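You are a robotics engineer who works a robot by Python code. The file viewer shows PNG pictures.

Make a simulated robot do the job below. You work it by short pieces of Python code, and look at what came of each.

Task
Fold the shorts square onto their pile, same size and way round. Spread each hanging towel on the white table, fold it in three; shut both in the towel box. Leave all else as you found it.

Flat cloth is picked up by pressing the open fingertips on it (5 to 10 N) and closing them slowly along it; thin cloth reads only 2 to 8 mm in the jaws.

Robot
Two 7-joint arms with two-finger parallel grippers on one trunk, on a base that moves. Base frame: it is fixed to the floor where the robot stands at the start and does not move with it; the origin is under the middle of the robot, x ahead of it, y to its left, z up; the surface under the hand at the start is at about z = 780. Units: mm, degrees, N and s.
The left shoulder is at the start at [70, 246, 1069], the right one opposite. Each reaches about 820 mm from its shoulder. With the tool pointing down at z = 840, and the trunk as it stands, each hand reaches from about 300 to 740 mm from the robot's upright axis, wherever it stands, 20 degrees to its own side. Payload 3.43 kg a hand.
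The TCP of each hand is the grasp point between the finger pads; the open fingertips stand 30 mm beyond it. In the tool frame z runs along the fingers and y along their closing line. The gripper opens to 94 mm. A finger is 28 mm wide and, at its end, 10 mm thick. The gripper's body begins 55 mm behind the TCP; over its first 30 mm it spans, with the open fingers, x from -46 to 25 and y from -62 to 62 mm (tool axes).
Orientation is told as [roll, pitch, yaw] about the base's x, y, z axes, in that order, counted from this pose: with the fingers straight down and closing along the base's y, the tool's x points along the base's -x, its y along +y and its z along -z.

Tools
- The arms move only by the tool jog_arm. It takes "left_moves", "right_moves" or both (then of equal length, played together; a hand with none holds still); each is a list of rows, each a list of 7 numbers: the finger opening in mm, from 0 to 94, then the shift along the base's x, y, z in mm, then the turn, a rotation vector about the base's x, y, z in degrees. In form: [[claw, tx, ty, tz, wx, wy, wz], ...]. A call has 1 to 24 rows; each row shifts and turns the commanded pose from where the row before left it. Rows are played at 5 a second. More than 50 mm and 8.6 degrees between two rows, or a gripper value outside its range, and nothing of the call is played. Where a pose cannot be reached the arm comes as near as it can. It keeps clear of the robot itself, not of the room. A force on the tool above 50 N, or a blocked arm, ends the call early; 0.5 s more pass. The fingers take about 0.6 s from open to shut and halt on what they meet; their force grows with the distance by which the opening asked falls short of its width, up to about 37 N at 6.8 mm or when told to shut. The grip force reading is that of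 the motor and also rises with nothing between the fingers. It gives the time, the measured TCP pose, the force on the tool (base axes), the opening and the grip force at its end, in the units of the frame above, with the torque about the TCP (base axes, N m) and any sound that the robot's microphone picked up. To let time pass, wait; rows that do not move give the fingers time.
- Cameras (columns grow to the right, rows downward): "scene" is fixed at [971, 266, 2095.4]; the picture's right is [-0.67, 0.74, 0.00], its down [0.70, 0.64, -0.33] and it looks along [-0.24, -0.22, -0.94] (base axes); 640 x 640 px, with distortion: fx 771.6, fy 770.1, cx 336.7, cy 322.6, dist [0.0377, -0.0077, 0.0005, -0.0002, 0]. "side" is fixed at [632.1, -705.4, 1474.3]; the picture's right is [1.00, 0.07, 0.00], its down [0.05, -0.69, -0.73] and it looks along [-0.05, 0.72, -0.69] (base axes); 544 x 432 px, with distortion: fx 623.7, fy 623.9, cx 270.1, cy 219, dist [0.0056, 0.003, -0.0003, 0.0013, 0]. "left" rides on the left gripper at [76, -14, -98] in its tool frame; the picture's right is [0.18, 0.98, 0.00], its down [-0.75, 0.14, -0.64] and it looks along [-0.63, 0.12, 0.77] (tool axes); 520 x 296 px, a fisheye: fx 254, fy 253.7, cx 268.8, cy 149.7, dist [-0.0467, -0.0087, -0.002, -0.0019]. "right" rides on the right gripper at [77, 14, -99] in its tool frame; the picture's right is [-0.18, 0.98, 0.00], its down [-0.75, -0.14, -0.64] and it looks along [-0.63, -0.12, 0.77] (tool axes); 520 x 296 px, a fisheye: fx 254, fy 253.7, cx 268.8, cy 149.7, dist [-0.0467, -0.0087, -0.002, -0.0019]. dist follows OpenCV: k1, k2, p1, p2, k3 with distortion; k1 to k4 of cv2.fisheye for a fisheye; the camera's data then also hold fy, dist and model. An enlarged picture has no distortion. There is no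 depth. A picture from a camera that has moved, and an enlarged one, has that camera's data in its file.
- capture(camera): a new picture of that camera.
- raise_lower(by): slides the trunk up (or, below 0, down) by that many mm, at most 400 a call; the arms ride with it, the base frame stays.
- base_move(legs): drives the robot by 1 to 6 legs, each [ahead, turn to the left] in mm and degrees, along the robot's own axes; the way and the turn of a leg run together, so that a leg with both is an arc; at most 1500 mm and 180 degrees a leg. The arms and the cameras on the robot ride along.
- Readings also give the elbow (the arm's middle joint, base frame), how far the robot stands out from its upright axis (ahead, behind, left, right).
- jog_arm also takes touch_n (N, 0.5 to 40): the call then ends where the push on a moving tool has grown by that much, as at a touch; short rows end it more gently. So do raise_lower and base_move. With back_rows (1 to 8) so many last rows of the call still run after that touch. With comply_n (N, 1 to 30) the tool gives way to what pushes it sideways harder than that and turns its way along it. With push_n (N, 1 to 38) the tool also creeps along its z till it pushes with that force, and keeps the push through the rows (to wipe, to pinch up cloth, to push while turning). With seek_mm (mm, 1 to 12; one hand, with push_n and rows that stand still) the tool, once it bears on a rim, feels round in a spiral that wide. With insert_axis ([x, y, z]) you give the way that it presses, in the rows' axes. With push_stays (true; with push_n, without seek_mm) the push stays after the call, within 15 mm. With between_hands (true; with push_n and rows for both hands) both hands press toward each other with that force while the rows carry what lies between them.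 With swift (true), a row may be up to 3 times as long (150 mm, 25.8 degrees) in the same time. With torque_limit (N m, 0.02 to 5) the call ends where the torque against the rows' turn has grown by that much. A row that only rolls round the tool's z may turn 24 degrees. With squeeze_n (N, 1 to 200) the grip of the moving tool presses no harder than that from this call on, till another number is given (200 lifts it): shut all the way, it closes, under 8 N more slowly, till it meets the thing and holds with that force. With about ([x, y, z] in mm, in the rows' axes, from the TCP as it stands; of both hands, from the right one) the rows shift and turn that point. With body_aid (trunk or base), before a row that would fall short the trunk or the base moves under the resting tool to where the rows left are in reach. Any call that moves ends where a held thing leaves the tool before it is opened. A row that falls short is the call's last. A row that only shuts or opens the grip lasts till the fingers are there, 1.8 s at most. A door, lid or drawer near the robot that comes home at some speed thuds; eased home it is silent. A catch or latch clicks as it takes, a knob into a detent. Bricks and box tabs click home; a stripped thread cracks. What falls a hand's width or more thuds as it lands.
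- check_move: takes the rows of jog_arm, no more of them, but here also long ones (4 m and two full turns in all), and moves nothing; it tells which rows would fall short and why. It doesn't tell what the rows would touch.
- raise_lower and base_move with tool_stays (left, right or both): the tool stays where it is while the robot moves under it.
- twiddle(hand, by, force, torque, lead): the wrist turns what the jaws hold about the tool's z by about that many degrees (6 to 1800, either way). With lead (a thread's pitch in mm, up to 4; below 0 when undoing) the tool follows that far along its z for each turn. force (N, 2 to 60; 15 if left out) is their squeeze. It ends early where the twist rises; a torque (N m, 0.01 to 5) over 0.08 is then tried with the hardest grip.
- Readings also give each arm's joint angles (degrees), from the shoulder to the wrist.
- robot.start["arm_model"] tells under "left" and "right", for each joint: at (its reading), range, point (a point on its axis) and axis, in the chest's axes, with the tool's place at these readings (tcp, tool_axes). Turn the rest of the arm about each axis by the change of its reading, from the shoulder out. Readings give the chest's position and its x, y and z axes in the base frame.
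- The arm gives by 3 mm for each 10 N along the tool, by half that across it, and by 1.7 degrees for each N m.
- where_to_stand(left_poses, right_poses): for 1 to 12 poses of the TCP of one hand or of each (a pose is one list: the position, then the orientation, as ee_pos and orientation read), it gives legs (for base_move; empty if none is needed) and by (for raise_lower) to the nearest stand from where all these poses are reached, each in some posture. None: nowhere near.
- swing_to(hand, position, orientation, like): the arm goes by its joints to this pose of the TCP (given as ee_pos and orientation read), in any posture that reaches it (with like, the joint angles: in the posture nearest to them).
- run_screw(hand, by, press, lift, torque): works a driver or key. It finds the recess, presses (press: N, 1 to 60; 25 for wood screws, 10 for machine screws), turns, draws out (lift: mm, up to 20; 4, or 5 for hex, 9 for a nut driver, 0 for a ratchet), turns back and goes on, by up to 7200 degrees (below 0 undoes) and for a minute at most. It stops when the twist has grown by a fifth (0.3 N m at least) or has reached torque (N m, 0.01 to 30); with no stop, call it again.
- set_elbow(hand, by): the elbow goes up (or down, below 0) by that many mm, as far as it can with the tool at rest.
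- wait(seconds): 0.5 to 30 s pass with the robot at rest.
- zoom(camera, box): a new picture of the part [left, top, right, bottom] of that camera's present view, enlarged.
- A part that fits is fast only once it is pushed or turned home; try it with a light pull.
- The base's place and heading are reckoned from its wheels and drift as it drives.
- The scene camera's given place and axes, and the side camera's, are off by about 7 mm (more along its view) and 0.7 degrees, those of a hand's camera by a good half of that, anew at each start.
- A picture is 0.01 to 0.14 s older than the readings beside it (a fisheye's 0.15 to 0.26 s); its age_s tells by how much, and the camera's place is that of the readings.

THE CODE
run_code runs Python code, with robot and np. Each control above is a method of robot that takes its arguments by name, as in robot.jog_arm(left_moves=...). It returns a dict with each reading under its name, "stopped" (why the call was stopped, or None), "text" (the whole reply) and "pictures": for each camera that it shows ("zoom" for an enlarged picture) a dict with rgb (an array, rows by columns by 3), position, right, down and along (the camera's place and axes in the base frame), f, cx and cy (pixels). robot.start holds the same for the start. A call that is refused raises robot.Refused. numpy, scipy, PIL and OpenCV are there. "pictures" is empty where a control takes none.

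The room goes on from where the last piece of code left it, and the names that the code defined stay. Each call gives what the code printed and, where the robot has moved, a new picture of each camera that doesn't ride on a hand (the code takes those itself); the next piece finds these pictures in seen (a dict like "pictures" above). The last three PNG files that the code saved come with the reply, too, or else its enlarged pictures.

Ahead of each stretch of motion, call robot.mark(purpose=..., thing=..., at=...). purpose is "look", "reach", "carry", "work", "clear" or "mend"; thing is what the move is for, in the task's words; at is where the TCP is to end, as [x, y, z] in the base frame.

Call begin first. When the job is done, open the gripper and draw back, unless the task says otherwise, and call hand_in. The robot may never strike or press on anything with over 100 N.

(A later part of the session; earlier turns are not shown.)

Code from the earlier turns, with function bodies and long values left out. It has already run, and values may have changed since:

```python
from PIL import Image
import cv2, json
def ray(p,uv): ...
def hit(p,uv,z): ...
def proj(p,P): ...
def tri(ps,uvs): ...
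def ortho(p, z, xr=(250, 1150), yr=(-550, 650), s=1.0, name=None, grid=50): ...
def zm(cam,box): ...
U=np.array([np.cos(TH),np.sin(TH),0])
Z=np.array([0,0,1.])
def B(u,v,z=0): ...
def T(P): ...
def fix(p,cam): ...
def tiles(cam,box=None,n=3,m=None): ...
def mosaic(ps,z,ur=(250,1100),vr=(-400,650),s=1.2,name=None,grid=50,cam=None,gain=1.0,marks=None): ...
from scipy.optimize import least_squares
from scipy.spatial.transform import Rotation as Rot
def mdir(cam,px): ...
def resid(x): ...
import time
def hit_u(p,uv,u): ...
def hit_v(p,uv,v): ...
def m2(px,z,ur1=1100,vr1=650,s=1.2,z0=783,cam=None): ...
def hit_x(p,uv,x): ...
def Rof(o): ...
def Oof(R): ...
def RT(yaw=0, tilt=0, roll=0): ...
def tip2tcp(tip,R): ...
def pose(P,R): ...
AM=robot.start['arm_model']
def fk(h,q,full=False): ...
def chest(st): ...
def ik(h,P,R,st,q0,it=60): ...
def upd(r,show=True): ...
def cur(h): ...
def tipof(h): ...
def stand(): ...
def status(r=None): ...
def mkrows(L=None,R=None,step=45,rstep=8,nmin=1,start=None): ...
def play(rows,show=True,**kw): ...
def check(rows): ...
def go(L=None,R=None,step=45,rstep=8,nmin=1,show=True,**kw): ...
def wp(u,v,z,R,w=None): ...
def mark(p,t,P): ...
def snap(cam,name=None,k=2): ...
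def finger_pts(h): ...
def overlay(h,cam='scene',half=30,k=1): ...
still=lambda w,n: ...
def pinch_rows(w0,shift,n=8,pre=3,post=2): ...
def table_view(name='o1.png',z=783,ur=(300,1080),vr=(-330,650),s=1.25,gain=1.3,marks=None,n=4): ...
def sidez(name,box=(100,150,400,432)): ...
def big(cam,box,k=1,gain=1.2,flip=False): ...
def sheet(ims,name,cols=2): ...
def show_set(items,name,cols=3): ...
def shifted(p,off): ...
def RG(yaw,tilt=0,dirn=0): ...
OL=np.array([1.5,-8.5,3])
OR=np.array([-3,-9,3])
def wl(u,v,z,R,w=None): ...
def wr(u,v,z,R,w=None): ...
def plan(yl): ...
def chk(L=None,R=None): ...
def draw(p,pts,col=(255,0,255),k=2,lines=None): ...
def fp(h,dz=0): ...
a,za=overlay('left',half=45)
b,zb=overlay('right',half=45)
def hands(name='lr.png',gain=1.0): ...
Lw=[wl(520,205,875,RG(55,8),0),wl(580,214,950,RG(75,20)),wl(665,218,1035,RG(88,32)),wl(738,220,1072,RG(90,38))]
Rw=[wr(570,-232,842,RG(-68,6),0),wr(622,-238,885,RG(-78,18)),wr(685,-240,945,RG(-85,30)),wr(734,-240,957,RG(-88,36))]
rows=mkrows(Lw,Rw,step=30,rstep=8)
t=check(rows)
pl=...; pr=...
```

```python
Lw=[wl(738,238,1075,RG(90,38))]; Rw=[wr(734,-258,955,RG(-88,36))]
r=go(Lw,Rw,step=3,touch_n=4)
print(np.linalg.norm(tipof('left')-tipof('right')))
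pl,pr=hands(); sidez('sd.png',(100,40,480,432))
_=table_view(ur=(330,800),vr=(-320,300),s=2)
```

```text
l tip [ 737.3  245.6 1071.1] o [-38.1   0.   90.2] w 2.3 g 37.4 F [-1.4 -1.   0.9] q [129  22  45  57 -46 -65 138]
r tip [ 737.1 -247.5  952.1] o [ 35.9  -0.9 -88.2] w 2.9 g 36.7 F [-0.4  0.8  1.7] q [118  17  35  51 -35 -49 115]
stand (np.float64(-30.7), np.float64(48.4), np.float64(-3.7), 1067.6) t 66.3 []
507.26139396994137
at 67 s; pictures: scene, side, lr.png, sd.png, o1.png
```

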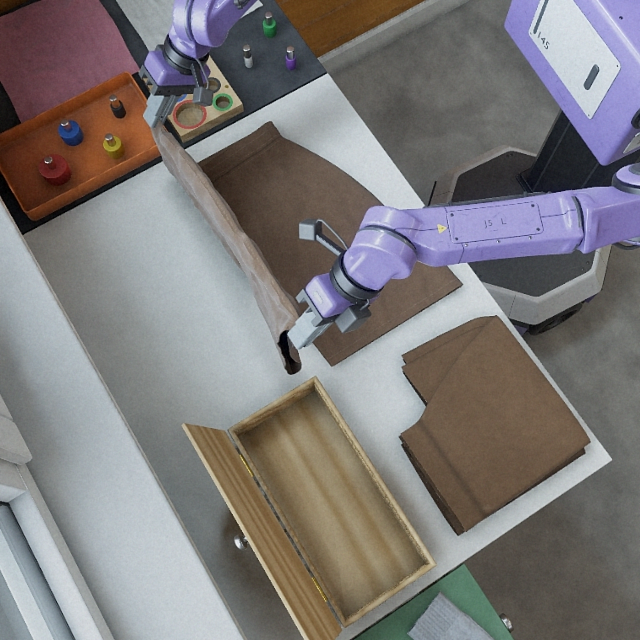

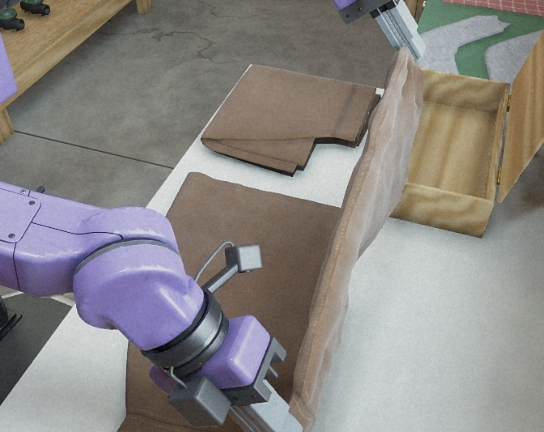

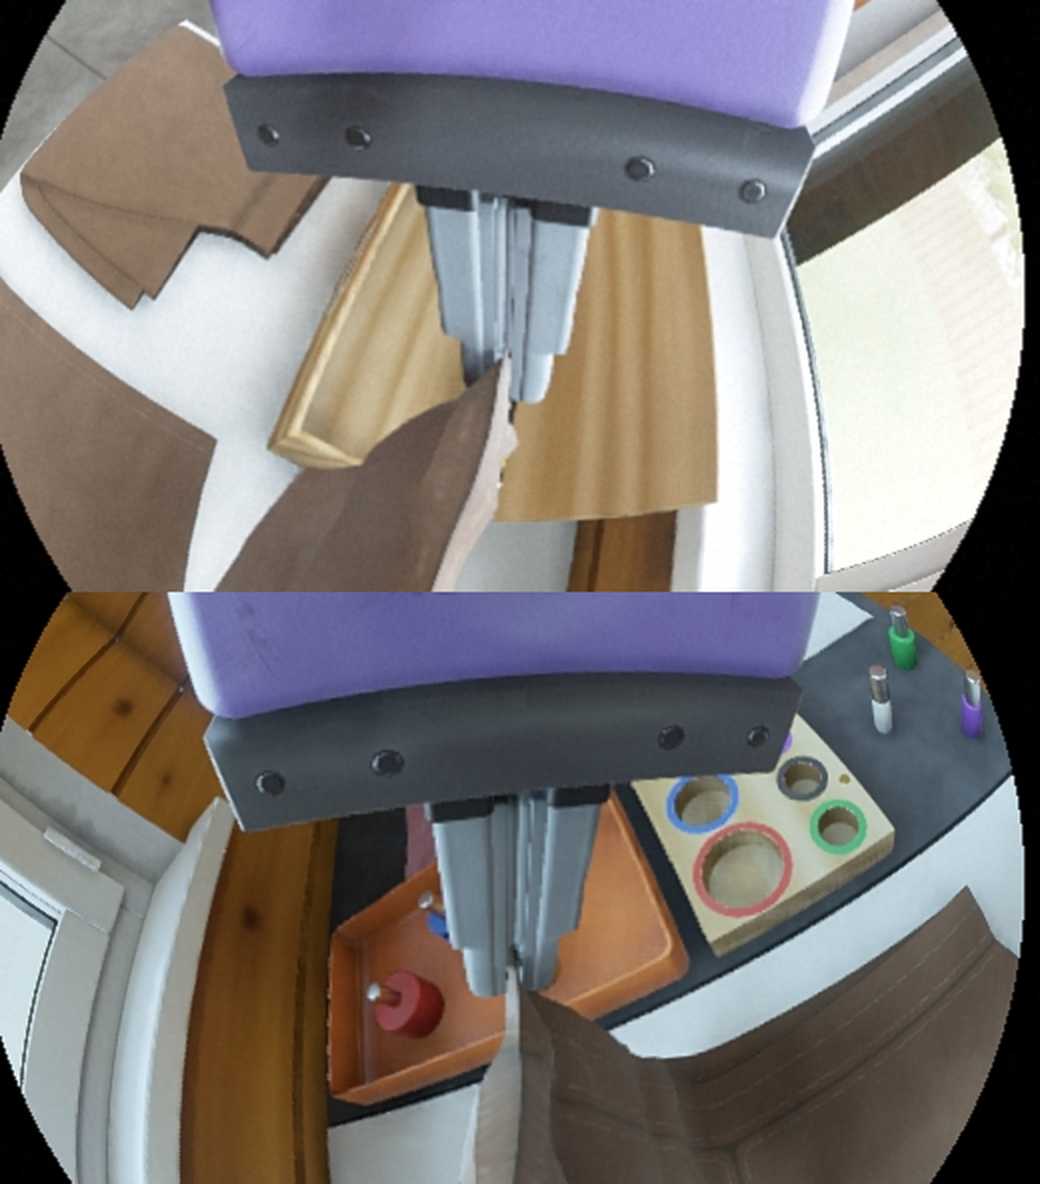

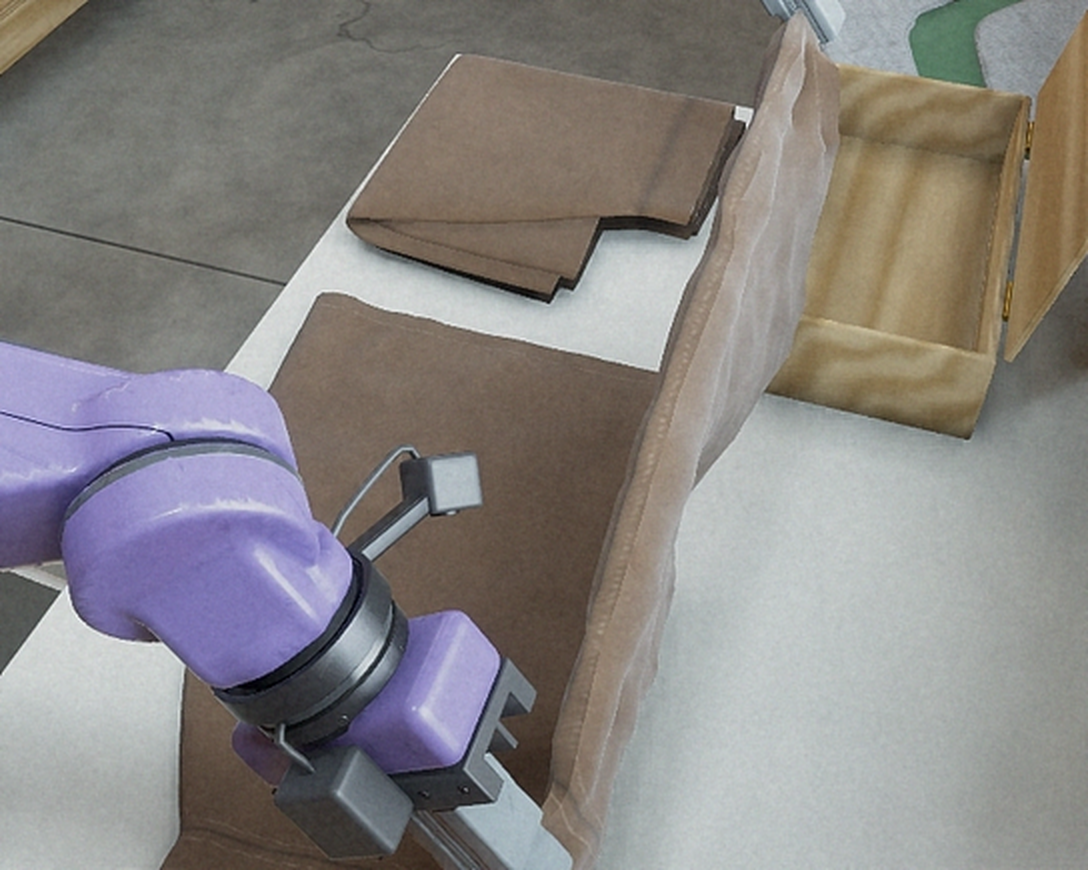

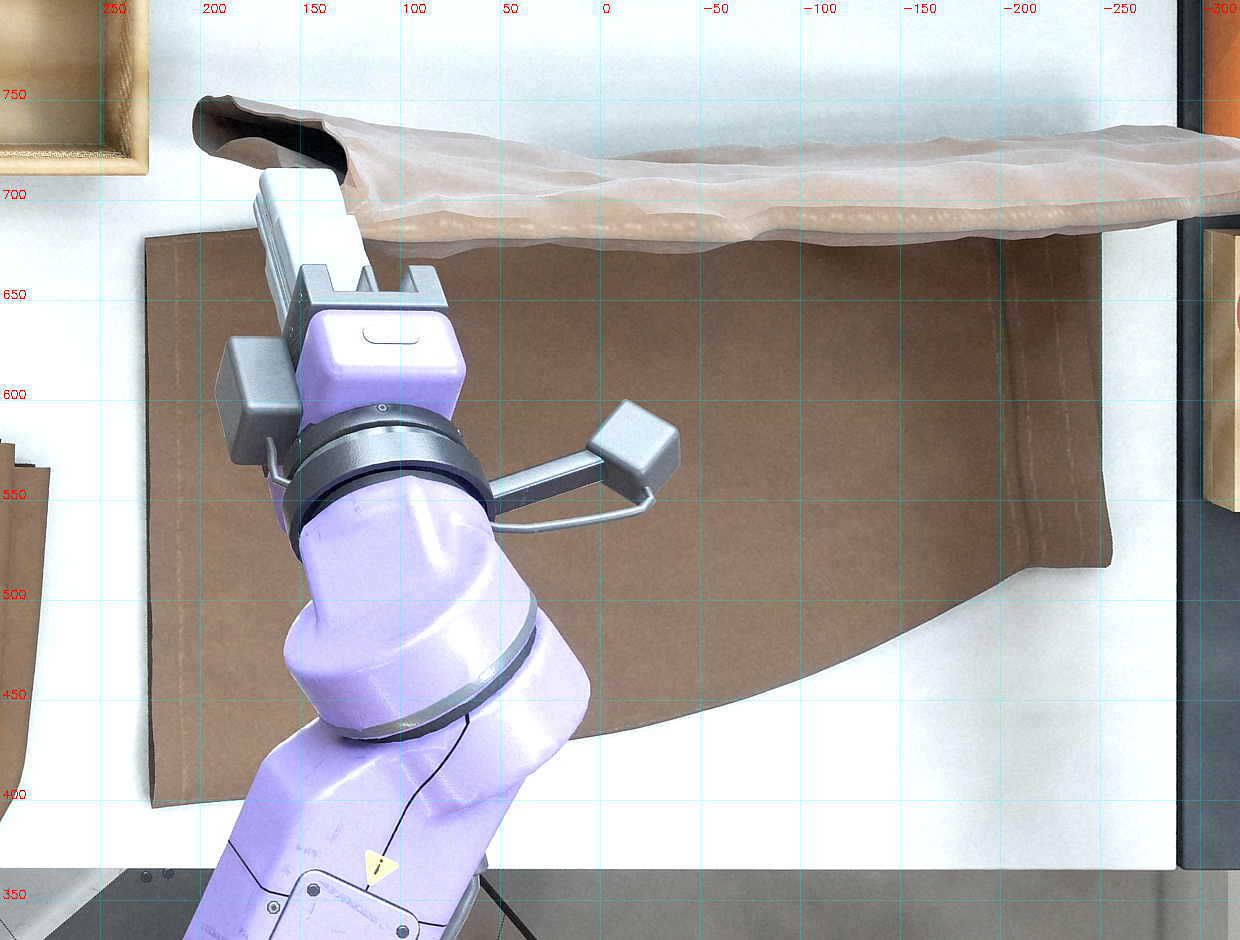

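```python
mark('work','shorts',cur('left')[0])
upd(robot.raise_lower(by=80,tool_stays='both'))
Lw=[wl(675,232,1070,RG(90,38)),wl(545,232,940,RG(90,42)),wl(450,231,842,RG(90,46))]
Rw=[wr(710,-254,957,RG(-88,36)),wr(628,-254,883,RG(-88,39)),wr(562,-254,826,RG(-88,42))]
rows=mkrows(Lw,Rw,step=28,rstep=8); t=check(rows)
if 'every row' in t:
    mark('work','shorts',Lw[-1][0]); play(rows)
    sidez('sd.png')
    _=table_view(ur=(330,800),vr=(-320,300),s=2,z=790)
```

```text
l tip [ 737.1  245.8 1071.1] o [-38.1  -0.1  90.2] w 2.3 g 36.8 F [-1.3 -0.6  0.7] q [126  24  41  66 -55 -54 142]
r tip [ 737.1 -247.9  952. ] o [ 36.   -0.8 -88.2] w 2.9 g 36.8 F [0.1 0.4 1.7] q [112  18  34  52 -41 -40 116]
stand (np.float64(-30.6), np.float64(48.3), np.float64(-3.7), 1145.3) t 69.0 []
15 rows: every row is in reach
l tip [448.7 239.8 839.1] o [-45.7   0.1  90.1] w 2.3 g 37.2 F [-1.2  1.   2.5] q [134  -4   6 137  -3  57  74]
r tip [ 565.4 -246.3  823.3] o [ 41.7  -1.9 -88.6] w 2.9 g 37.0 F [-0.1 -1.6  2. ] q [123 -14 -12 105 -36  30 118]
stand (np.float64(-30.9), np.float64(48.1), np.float64(-3.7), 1147.9) t 74.1 []
at 74 s; pictures: scene, side, sd.png, o1.png
```

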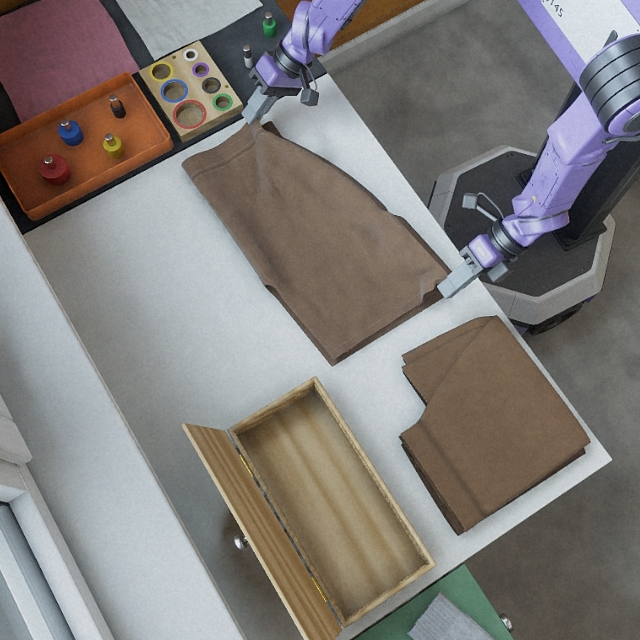

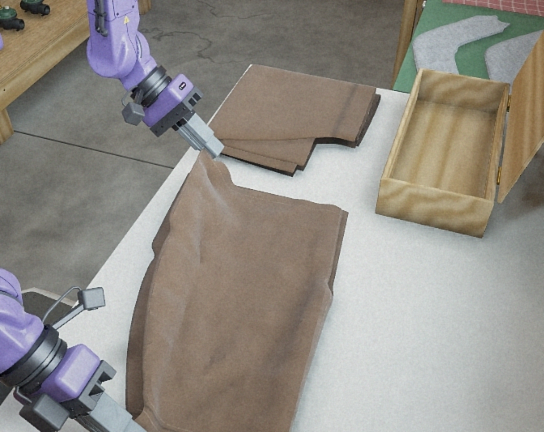

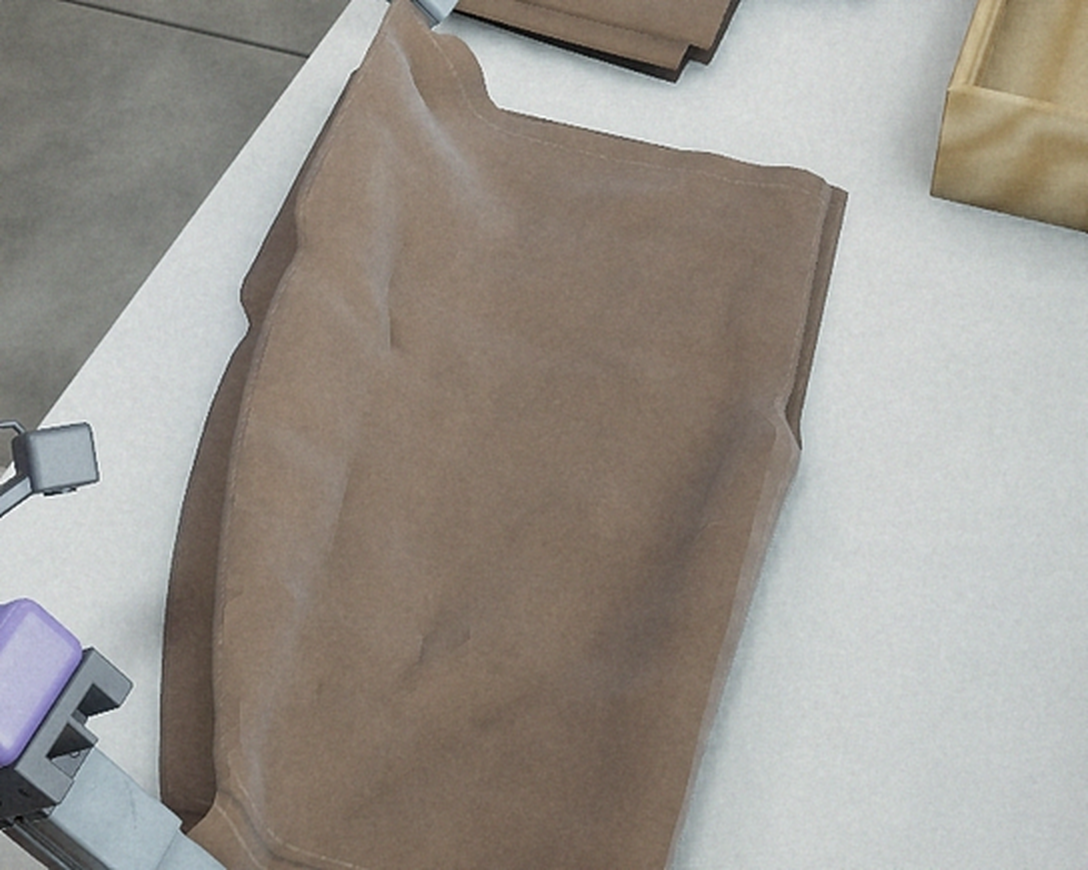

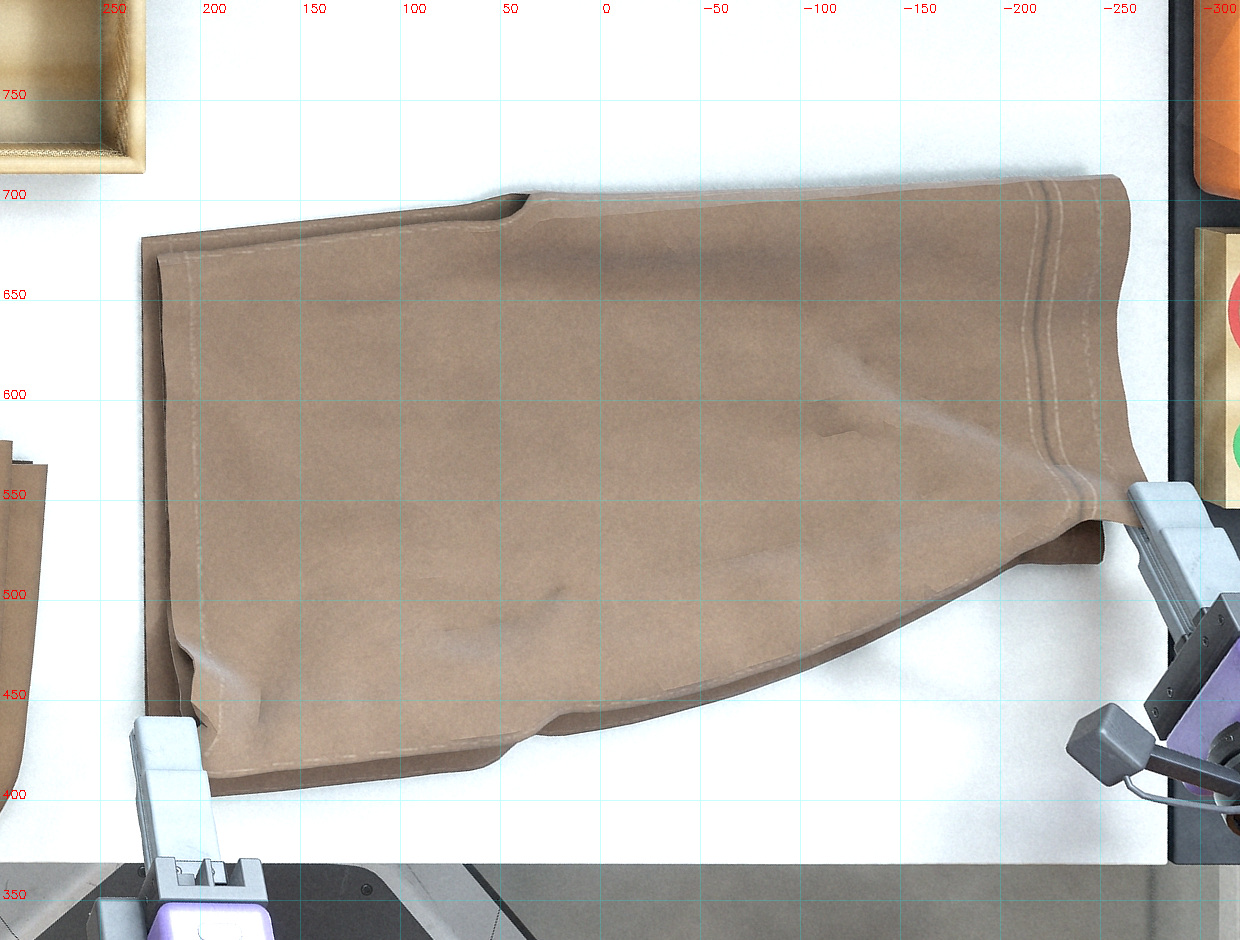

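```python
L1=[wl(418,233,804,RG(90,48),0)]; R1=[wr(540,-251,804,RG(-88,43),0)]
L2=[wl(414,233,806,RG(90,48),14),wl(392,234,818,RG(90,46),22),wl(405,215,900,RG(75,25),40)]
R2=[wr(536,-251,806,RG(-88,43),14),wr(512,-252,820,RG(-88,40),22),wr(490,-250,895,RG(-88,20),40)]
chk(L1+L2,R1+R2)
mark('work','shorts',L1[0][0]); go(L1,R1,step=20,show=False)
mark('clear','shorts',L2[-1][0]); go(L2,R2,step=28)
sidez('sd.png')
_=table_view(ur=(330,800),vr=(-320,300),s=2,z=790)
```

```text
4 left hand would fall short: row 4 (row 4: joint 4 at its end (1 is at the shoulder); short by 83.0 mm and 23.0 degrees; another posture of the arm reaches the last pose; with body_aid the robot looks for a place from which the rows are in reach)
l tip [393.  239.7 823.9] o [-43.2  -1.3  88.5] w 26.2 g 0.1 F [-2.   1.6  2.2] q [132  -7   8 144  -5  65  72]
r tip [ 509.7 -242.3  835.3] o [ 34.9  -1.2 -88.5] w 26.8 g 0.1 F [ 0.2 -1.9  1.1] q [133  -5  -5 115 -30  22 107]
stand (np.float64(-31.1), np.float64(48.3), np.float64(-3.7), 1148.3) t 76.7 []
at 77 s; pictures: scene, side, sd.png, o1.png
```

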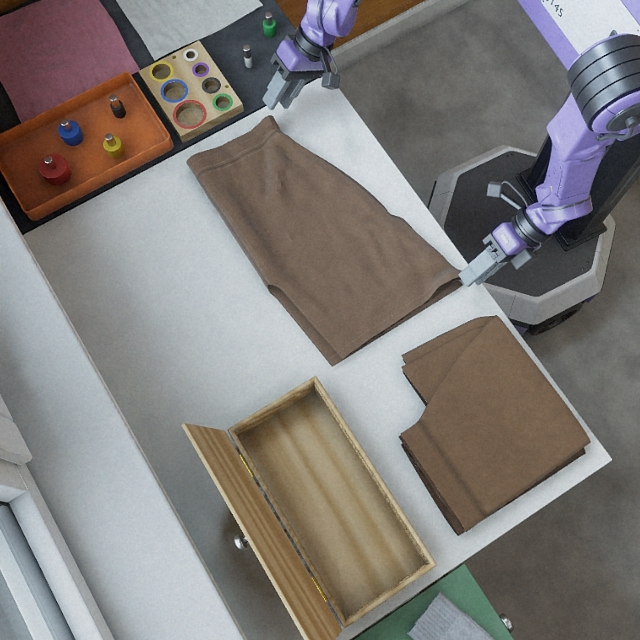

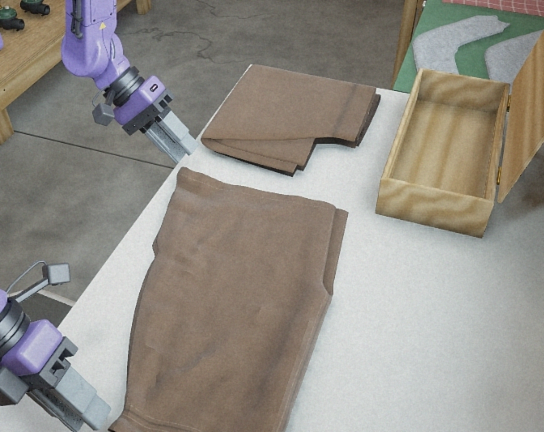

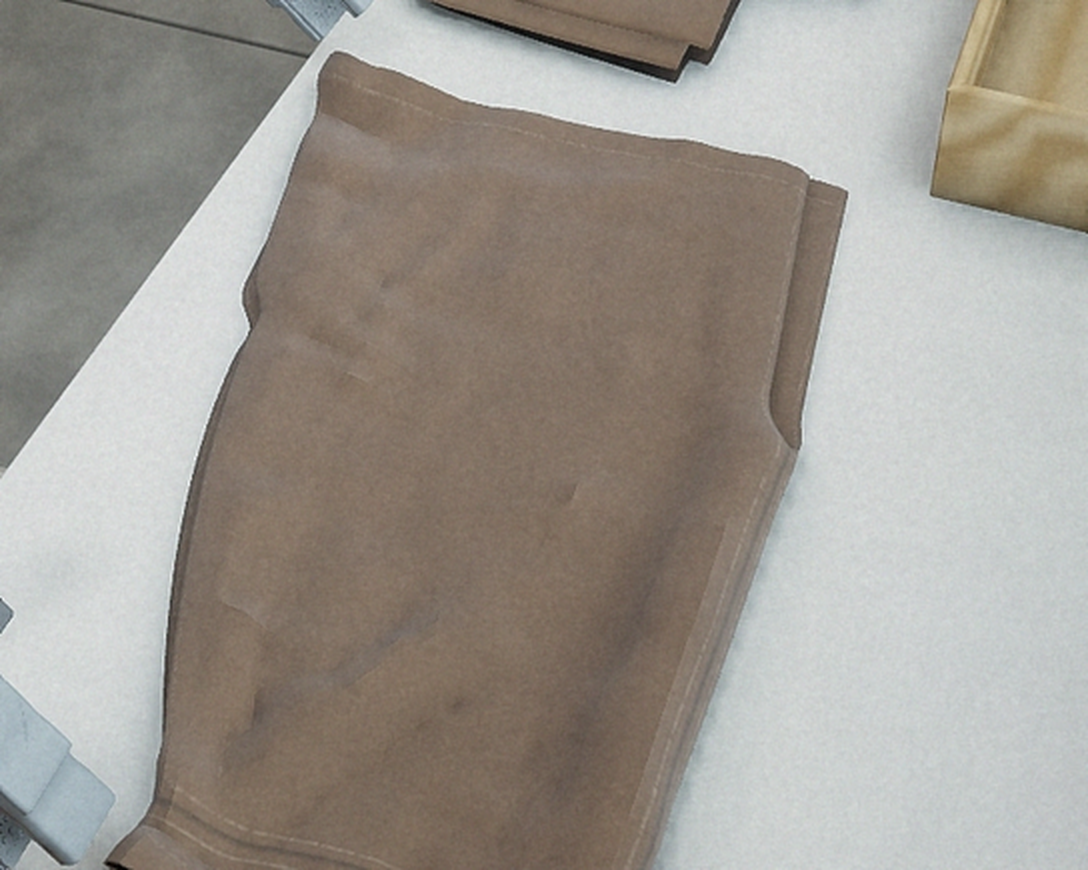

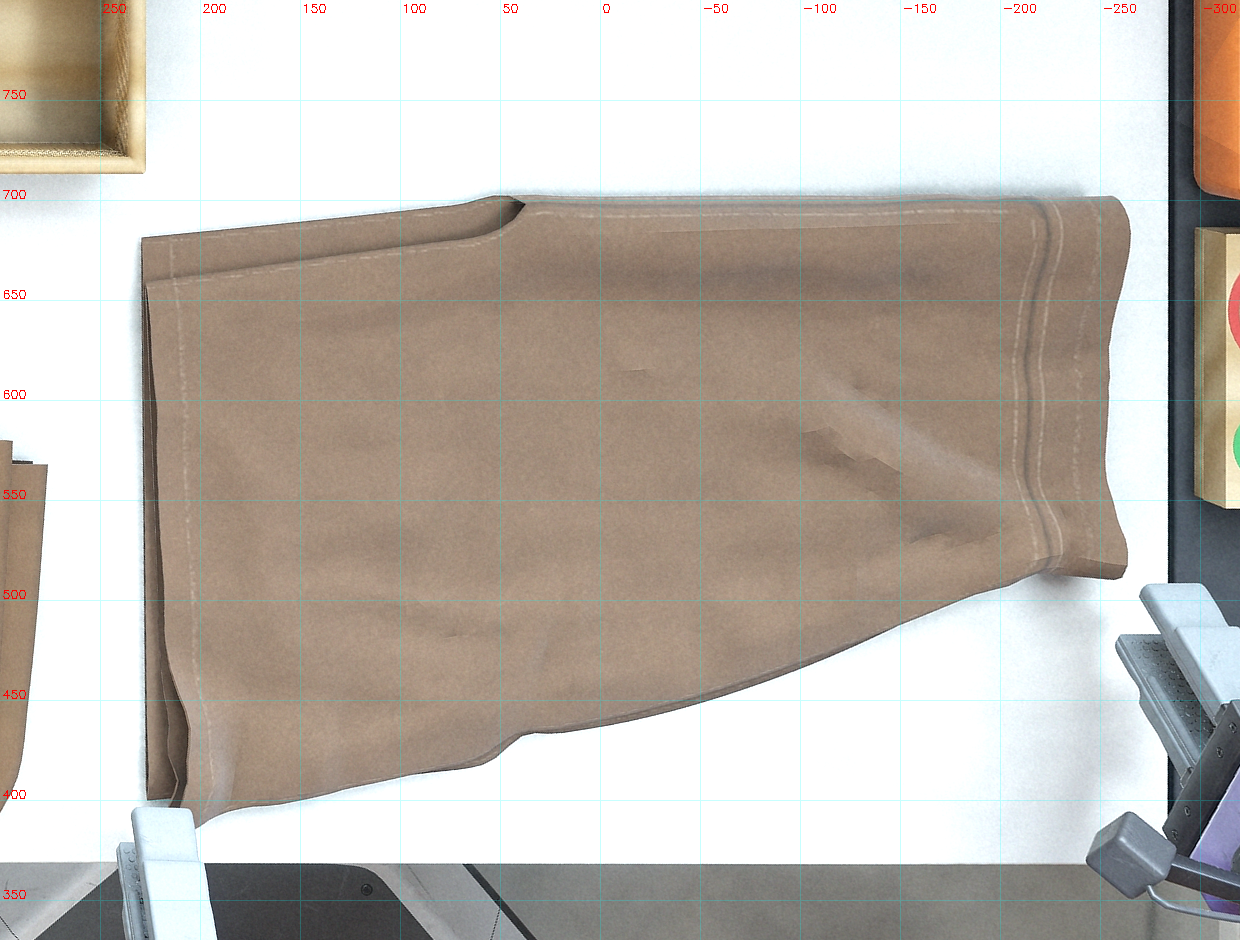

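```python
def ik2(h,P,R,st,q0,it=40):
    c,Rc=chest(st);Pd=Rc.T@(P-c);Rd=Rc.T@R;q=np.array(q0,float);rg=np.array(AM[h]['range']);mid=rg.mean(1);hw=(rg[:,1]-rg[:,0])/2
    for i in range(it):
        p,r,pts,ax=fk(h,q,True)
        e=np.r_[(Pd-p)/200,Rot.from_matrix(Rd@r.T).as_rotvec()]
        if np.linalg.norm(e)<2e-3 and i>3: break
        J=np.vstack([np.cross(ax,p-pts).T/200,ax.T]); act=np.ones(7)
        g=-((q-mid)/hw)**5*(6 if i<4 else 0)
        for k in range(3):
            Ja=J*act; Jp=Ja.T@np.linalg.inv(Ja@Ja.T+2e-3*np.eye(6)); dq=np.degrees(Jp@e)+act*((np.eye(7)-Jp@Ja)@(g*act))
            bad=((q<=rg[:,0]+2)&(dq<0))|((q>=rg[:,1]-2)&(dq>0))
            if not (bad&(act>0)).any(): break
            act[bad]=0
        dq*=min(1,12/max(1e-9,np.abs(dq).max())); q=np.clip(q+dq,rg[:,0]+2,rg[:,1]-2)
    p,r,pts,ax=fk(h,q,True)
    return q,float(np.linalg.norm(Pd-p))+3*float(np.degrees(Rot.from_matrix(Rd@r.T).magnitude())),np.array([pts[1],pts[3],pts[5],p])
def segd(A,Bb):
    t=np.linspace(0,1,8)[:,None]
    a=np.vstack([A[i]+(A[i+1]-A[i])*t for i in range(2)]);b=np.vstack([Bb[i]+(Bb[i+1]-Bb[i])*t for i in range(3)])
    return np.linalg.norm(a[:,None]-b[None],axis=2).min()
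def chestd(A):
    t=np.linspace(0,1,8)[:,None]; a=np.vstack([A[i]+(A[i+1]-A[i])*t for i in (1,2)])
    d=np.maximum(np.maximum(np.array([-135,-160,-150])-a,a-np.array([135,160,110])),0); return np.linalg.norm(d,axis=1).min()
def Rz(a): return Rot.from_euler('z',a,degrees=True).as_matrix()
RollV=Rot.from_rotvec(U*np.radians(5)).as_matrix()   # -v finger lower
RLp=RollV@RT(-180); RRp=RollV@RT(0,15)
print('finger heights', (RLp@[0,30,30])[2],(RLp@[0,-30,30])[2],T(RLp[:,1]), T(RRp[:,1]))
def pair(u,v,z,psi,sep=127,w=None,lean=0):
    d=Rz(psi)@U; c=B(u,v,z); Q=Rz(psi)@Rot.from_rotvec(U*np.radians(lean)).as_matrix()
    return (tip2tcp(c+d*sep/2,Q@RLp),Q@RLp,w),(tip2tcp(c-d*sep/2+2*Z,Q@RRp),Q@RRp,w)
def evalseq(seq,verbose=False):
    q={'left':np.array([125,20,30,90,-30,-60,-90.]),'right':np.array([125,10,20,90,-20,-60,-20.])};worst=0;md=1e9;mc=1e9
    for st,(l,r_) in seq:
        A={}
        for h,x in (('left',l),('right',r_)):
            q[h],e,A[h]=ik2(h,x[0],x[1],st,q[h]); worst=max(worst,e); mc=min(mc,chestd(A[h]))
        d=min(segd(A['left'],A['right']),segd(A['right'],A['left'])); md=min(md,d)
        if verbose: print(st,q['left'].round(),q['right'].round(),round(worst),round(d),round(mc))
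    return round(worst),round(md),round(mc)
def seqfor(ub,vb,h1,h2):
    return [((ub,vb,h1,1148),pair(598,-228,790,0)),((ub,vb,h1,1259),pair(590,-130,1270,0)),((ub,vb,h2,1259),pair(600,475,1260,90)),((ub,vb,h2,1259),pair(480,475,1160,90)),((ub,vb,h2,1259),pair(360,475,1060,90)),((ub,vb,h2,1259),pair(480,475,950,90)),((ub,vb,h2,1259),pair(605,475,830,90))]
t0=time.time()
for ub,vb in [(100,80),(150,80),(100,150),(150,150),(100,220),(160,220)]:
    for h1,h2 in [(-45,25),(-55,40)]:
        print(ub,vb,h1,h2,evalseq(seqfor(ub,vb,h1,h2)))
print(time.time()-t0)
```

```text
finger heights -32.50051322518211 -27.271168660322623 [ 2.06595187e-16 -9.96194698e-01 -8.71557427e-02] [4.54921022e-17 9.96194698e-01 8.71557427e-02]
100 80 -45 25 (242, 139, 150)
100 80 -55 40 (78, 164, 145)
150 80 -45 25 (0, 169, 134)
150 80 -55 40 (220, 139, 152)
100 150 -45 25 (12, 156, 148)
100 150 -55 40 (208, 155, 147)
150 150 -45 25 (0, 168, 122)
150 150 -55 40 (13, 171, 127)
100 220 -45 25 (298, 138, 132)
100 220 -55 40 (95, 158, 123)
160 220 -45 25 (44, 163, 95)
160 220 -55 40 (0, 170, 89)
0.4889702796936035
at 77 s; pictures: none, as the robot has not moved
```

```python
print(evalseq(seqfor(145,115,-42,27),True))
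def drive(st,legs):
    u,v,h=st[:3]; path=[]
    for d,a in legs:
        for k in range(10):
            m=np.radians(h+a/20); s=d/10*np.sinc(a/10/360); u+=s*np.cos(m); v+=s*np.sin(m); h+=a/10; path.append((u,v,h))
    return np.array(path)
def two_arcs(st,goal,x0=(100,30,100,-60)):
    f=lambda x: np.r_[(drive(st,[x[:2],x[2:]])[-1]-goal)*[1,1,3],0.01*(abs(x[0])-abs(x[2]))]
    x=least_squares(f,x0).x; return [[round(float(x[0])),round(float(x[1]),1)],[round(float(x[2])),round(float(x[3]),1)]]
def retarget(P,R,stf,stn):
    cf,Rf=chest(stf);cn,Rn=chest(stn); cf[2]=cn[2]=0
    return cn+Rn@Rf.T@(P-cf),Rn@Rf.T@R
G=(145,124,-42,1148)
legs=two_arcs(stand(),np.array(G[:3])); print(legs,drive(stand(),legs)[[9,19]].round())
l,r_=pair(598,-220,905,0)
Pl,Rl=retarget(l[0],l[1],G,stand());Pr,Rr=retarget(r_[0],r_[1],G,stand())
print(T(Pl).round(),Oof(Rl).round()+[0,0,15.7],T(Pr).round(),Oof(Rr).round()+[0,0,15.7])
Lw=[wp(470,225,880,RG(50,25),40),wp(540,170,900,RG(-45,5),50),(Pl,Rl,56)]
Rw=[wp(525,-215,885,RG(-60,22),40),wp(520,-110,900,RG(-10,15),50),(Pr,Rr,56)]
rows=mkrows(Lw,Rw,step=60,rstep=15); t=check(rows)
```

```text
(145, 115, -42, 1148) [ 97.  -3.  34.  46. -20. -76. -85.] [119.  -8.  26.  89. -18. -24.   4.] 0 174 201
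(145, 115, -42, 1259) [ 144.   13.   39.   70.    5. -113.  -72.] [159.   0.  48.  88.   8. -74.  27.] 0 167 175
(145, 115, 27, 1259) [ 134.    6.   33.   48.   13. -120.  -57.] [138.  -0.  51.  63.   5. -90.   7.] 0 175 175
(145, 115, 27, 1259) [151.  25.  26.  98. -11. -87. -62.] [144.  -2.  53.  92.  -6. -61.  11.] 0 179 173
(145, 115, 27, 1259) [162.  39.  11. 127. -34. -68. -60.] [146. -15.  57. 104. -15. -38.  20.] 0 180 133
(145, 115, 27, 1259) [125.  26.  26. 100. -38. -59. -62.] [124. -13.  41.  93. -26. -32.   7.] 0 180 133
(145, 115, 27, 1259) [ 90.   7.  37.  48. -29. -68. -72.] [ 94.  -7.  37.  62. -30. -40. -10.] 0 180 133
(0, 167, 133)
[[109, 72.2], [109, -110.5]] [[ 55. 103.  68.]
 [145. 124. -42.]]
[589.  96. 935.] [  -5.     0.  -141.3] [483.  13. 936.] [  5.  -15.   36.7]
17 rows: every row is in reach
at 77 s; pictures: scene, side
```

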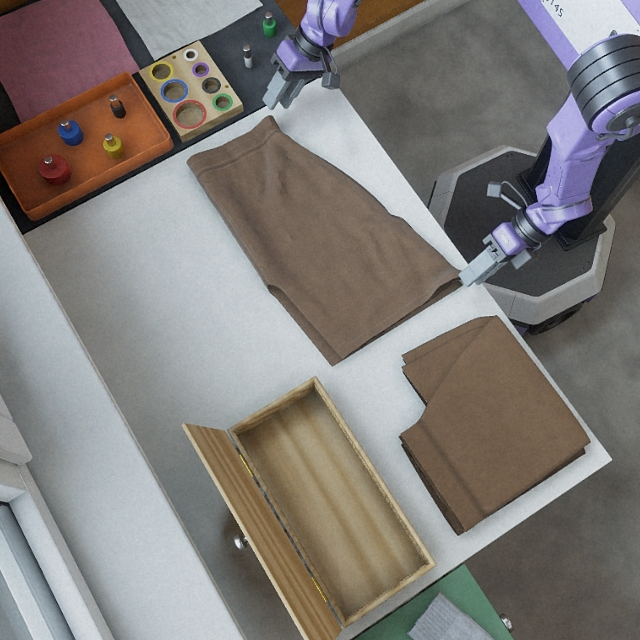

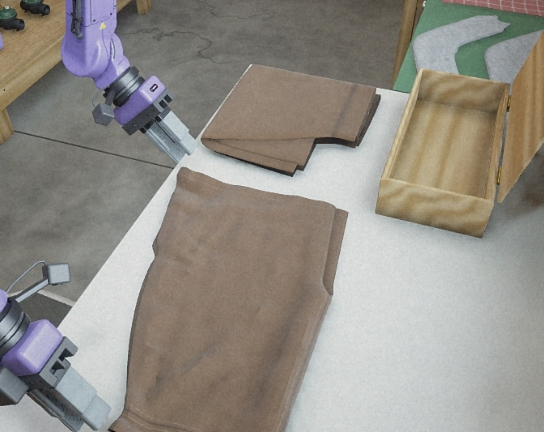

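```python
print(evalseq(seqfor(148,95,-40,25)))
def three_legs(st,goal,d1=25,d3=30):
    st=np.array(st[:3],float)
    a0=np.degrees(np.arctan2(goal[1]-st[1],goal[0]-st[0]))
    f=lambda x: (drive(st,[[d1,x[0]],[x[1],0],[d3,x[2]]])[-1]-goal)*[1,1,3]
    x=least_squares(f,[a0-st[2],np.hypot(*(goal[:2]-st[:2])),goal[2]-a0]).x
    return [[d1,round(float(x[0]),1)],[round(float(x[1])),0],[d3,round(float(x[2]),1)]]
G=(148,98,-40,1148)
legs=three_legs(stand(),np.array(G[:3],float)); print(legs)
l,r_=pair(598,-212,905,0)
Pl,Rl=retarget(l[0],l[1],G,stand());Pr,Rr=retarget(r_[0],r_[1],G,stand())
Lw=[wp(470,225,880,RG(50,25),40),wp(540,170,900,RG(-45,5),50),(Pl,Rl,56)]
Rw=[wp(525,-215,885,RG(-60,22),40),wp(520,-110,900,RG(-10,15),50),(Pr,Rr,56)]
rows=mkrows(Lw,Rw,step=45,rstep=14); t=check(rows)
if 'every row' in t:
    mark('reach','shorts',l[0]); play(rows,swift=True)
    upd(robot.base_move(legs=legs))
    pl,pr=hands()
    a,za=overlay('left',half=45);b,zb=overlay('right',half=45)
    Image.fromarray(np.hstack([a,b])).save('m4.png')
```

```text
(0, 167, 133)
[[25, 25.4], [136, 0], [30, -61.7]]
18 rows: every row is in reach
l tip [566.5 102.9 904.5] o [  -5.1    0.  -143.9] w 56.6 g 0.0 F [ 0.1 -0.1  0. ] q [109   9  51  64 -30 -88 -73]
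r tip [463.3  26.4 907. ] o [  5.1 -14.8  35.1] w 55.9 g 0.1 F [ 1.2 -0.9  0.6] q [124  13  48 101 -48 -47  40]
stand (np.float64(-30.9), np.float64(48.2), np.float64(-3.7), 1148.9) t 81.1 []
l tip [ 665.6 -203.4  904.7] o [ -5.1   0.  181.2] w 56.6 g 0.2 F [ 0.  -0.5 -0.5] q [109   9  51  64 -30 -88 -73]
r tip [ 537.4 -206.6  906.8] o [  5.1 -14.8   0. ] w 55.9 g 0.1 F [ 0.4 -0.7  0.8] q [124  13  48 101 -48 -47  40]
stand (np.float64(145.3), np.float64(95.3), np.float64(-38.7), 1148.9) t 86.6 []
at 87 s; pictures: scene, side, lr.png, m4.png
```

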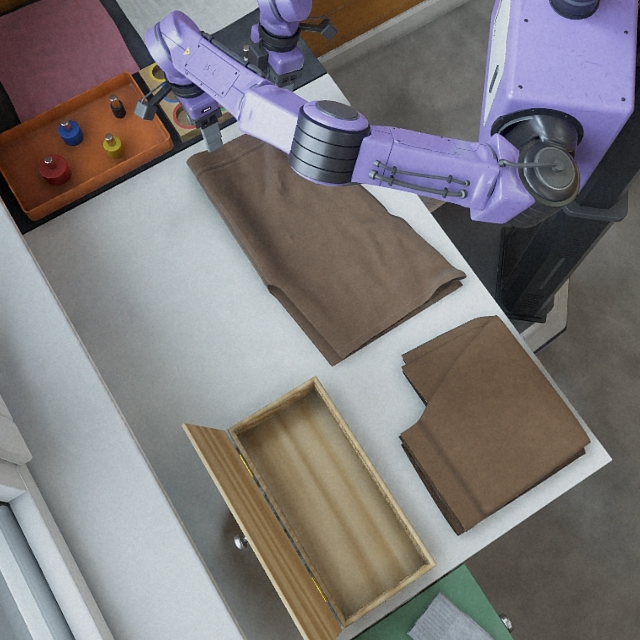

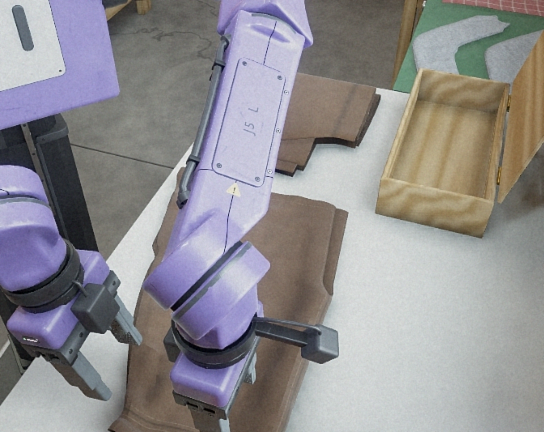

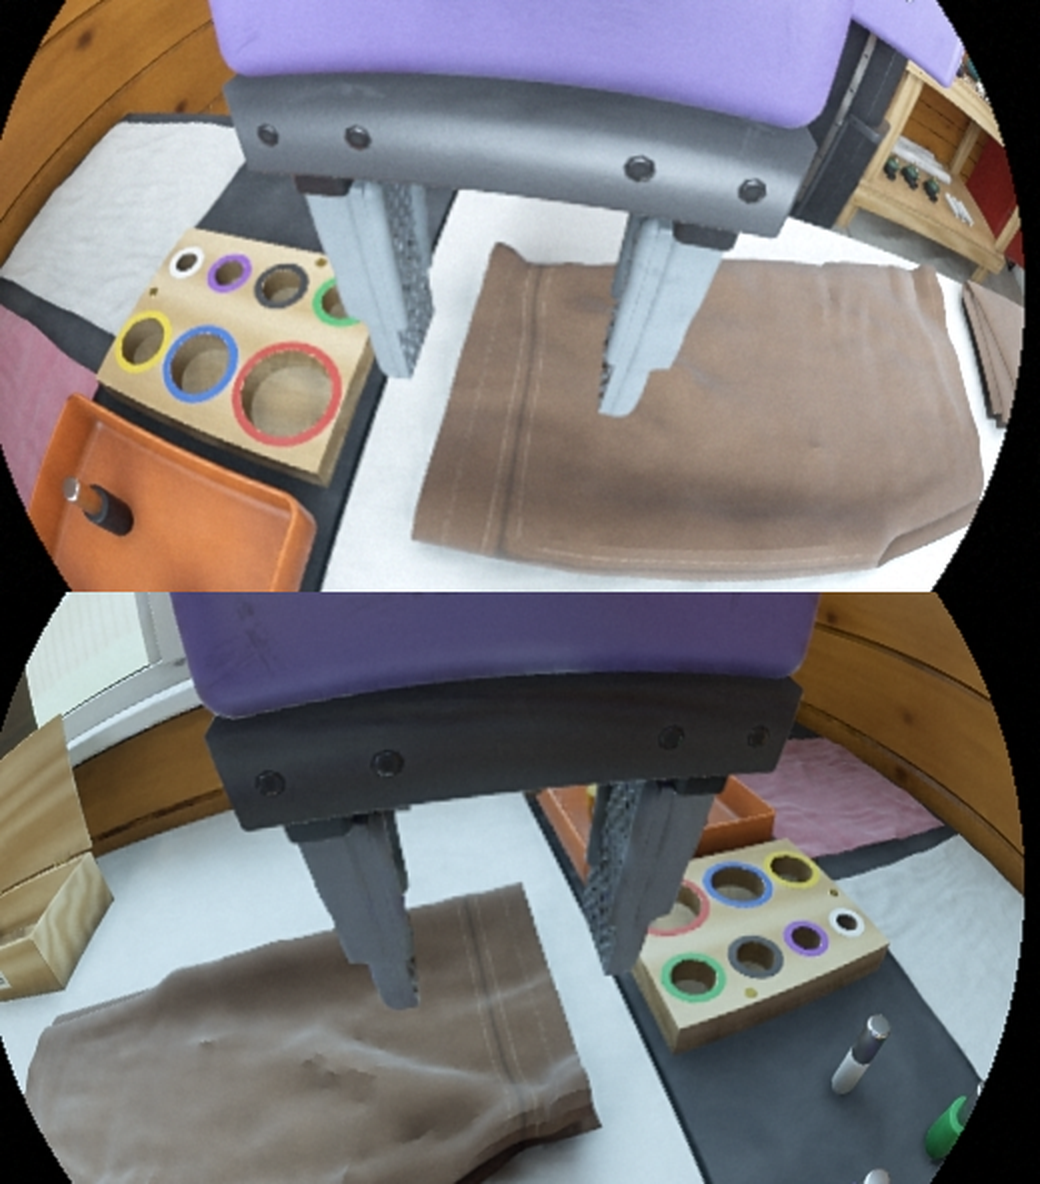

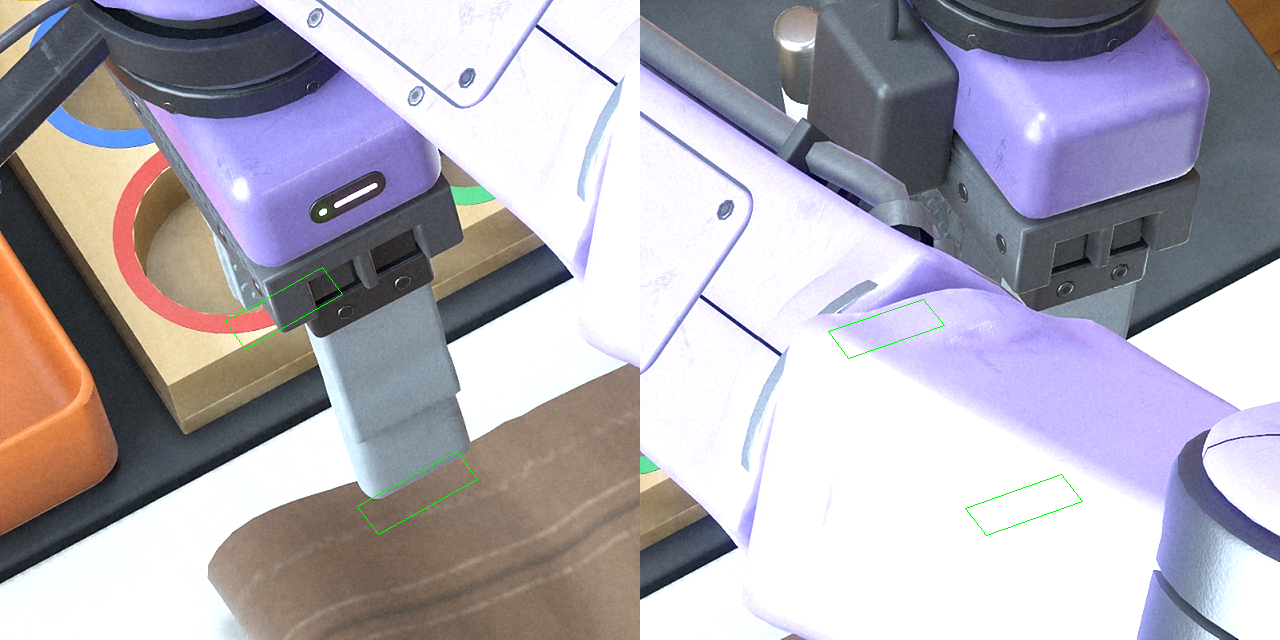

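```python
def tipcheck(h):
    z=zm(h,[180,70,360,130]); im=np.array(Image.fromarray(z['rgb']).resize((1040,1040),Image.LANCZOS))
    for f in finger_pts(h): cv2.polylines(im,[((proj(z,f)+.5)*2).round().astype(np.int32)],True,(0,255,0),1)
    return im[330:730]
Image.fromarray(np.vstack([tipcheck('left'),tipcheck('right')])).save('tc.png')
tl=tiles('left',box=[60,0,460,200],n=3,m=2); tr=tiles('right',box=[60,0,460,200],n=3,m=2)
a=mosaic(tl,784,ur=(480,730),vr=(-310,-130),s=3.4,grid=20,gain=1.1); b=mosaic(tr,784,ur=(480,730),vr=(-310,-130),s=3.4,grid=20,gain=1.3)
Image.fromarray(np.hstack([a,b])).save('m.png')
sheet([big('left',[0,100,130,296],flip=True,gain=1.0)[0],big('left',[390,100,520,296],flip=True,gain=1.0)[0]],'q.png')
```

```text
at 87 s; pictures: tc.png, m.png, q.png
```

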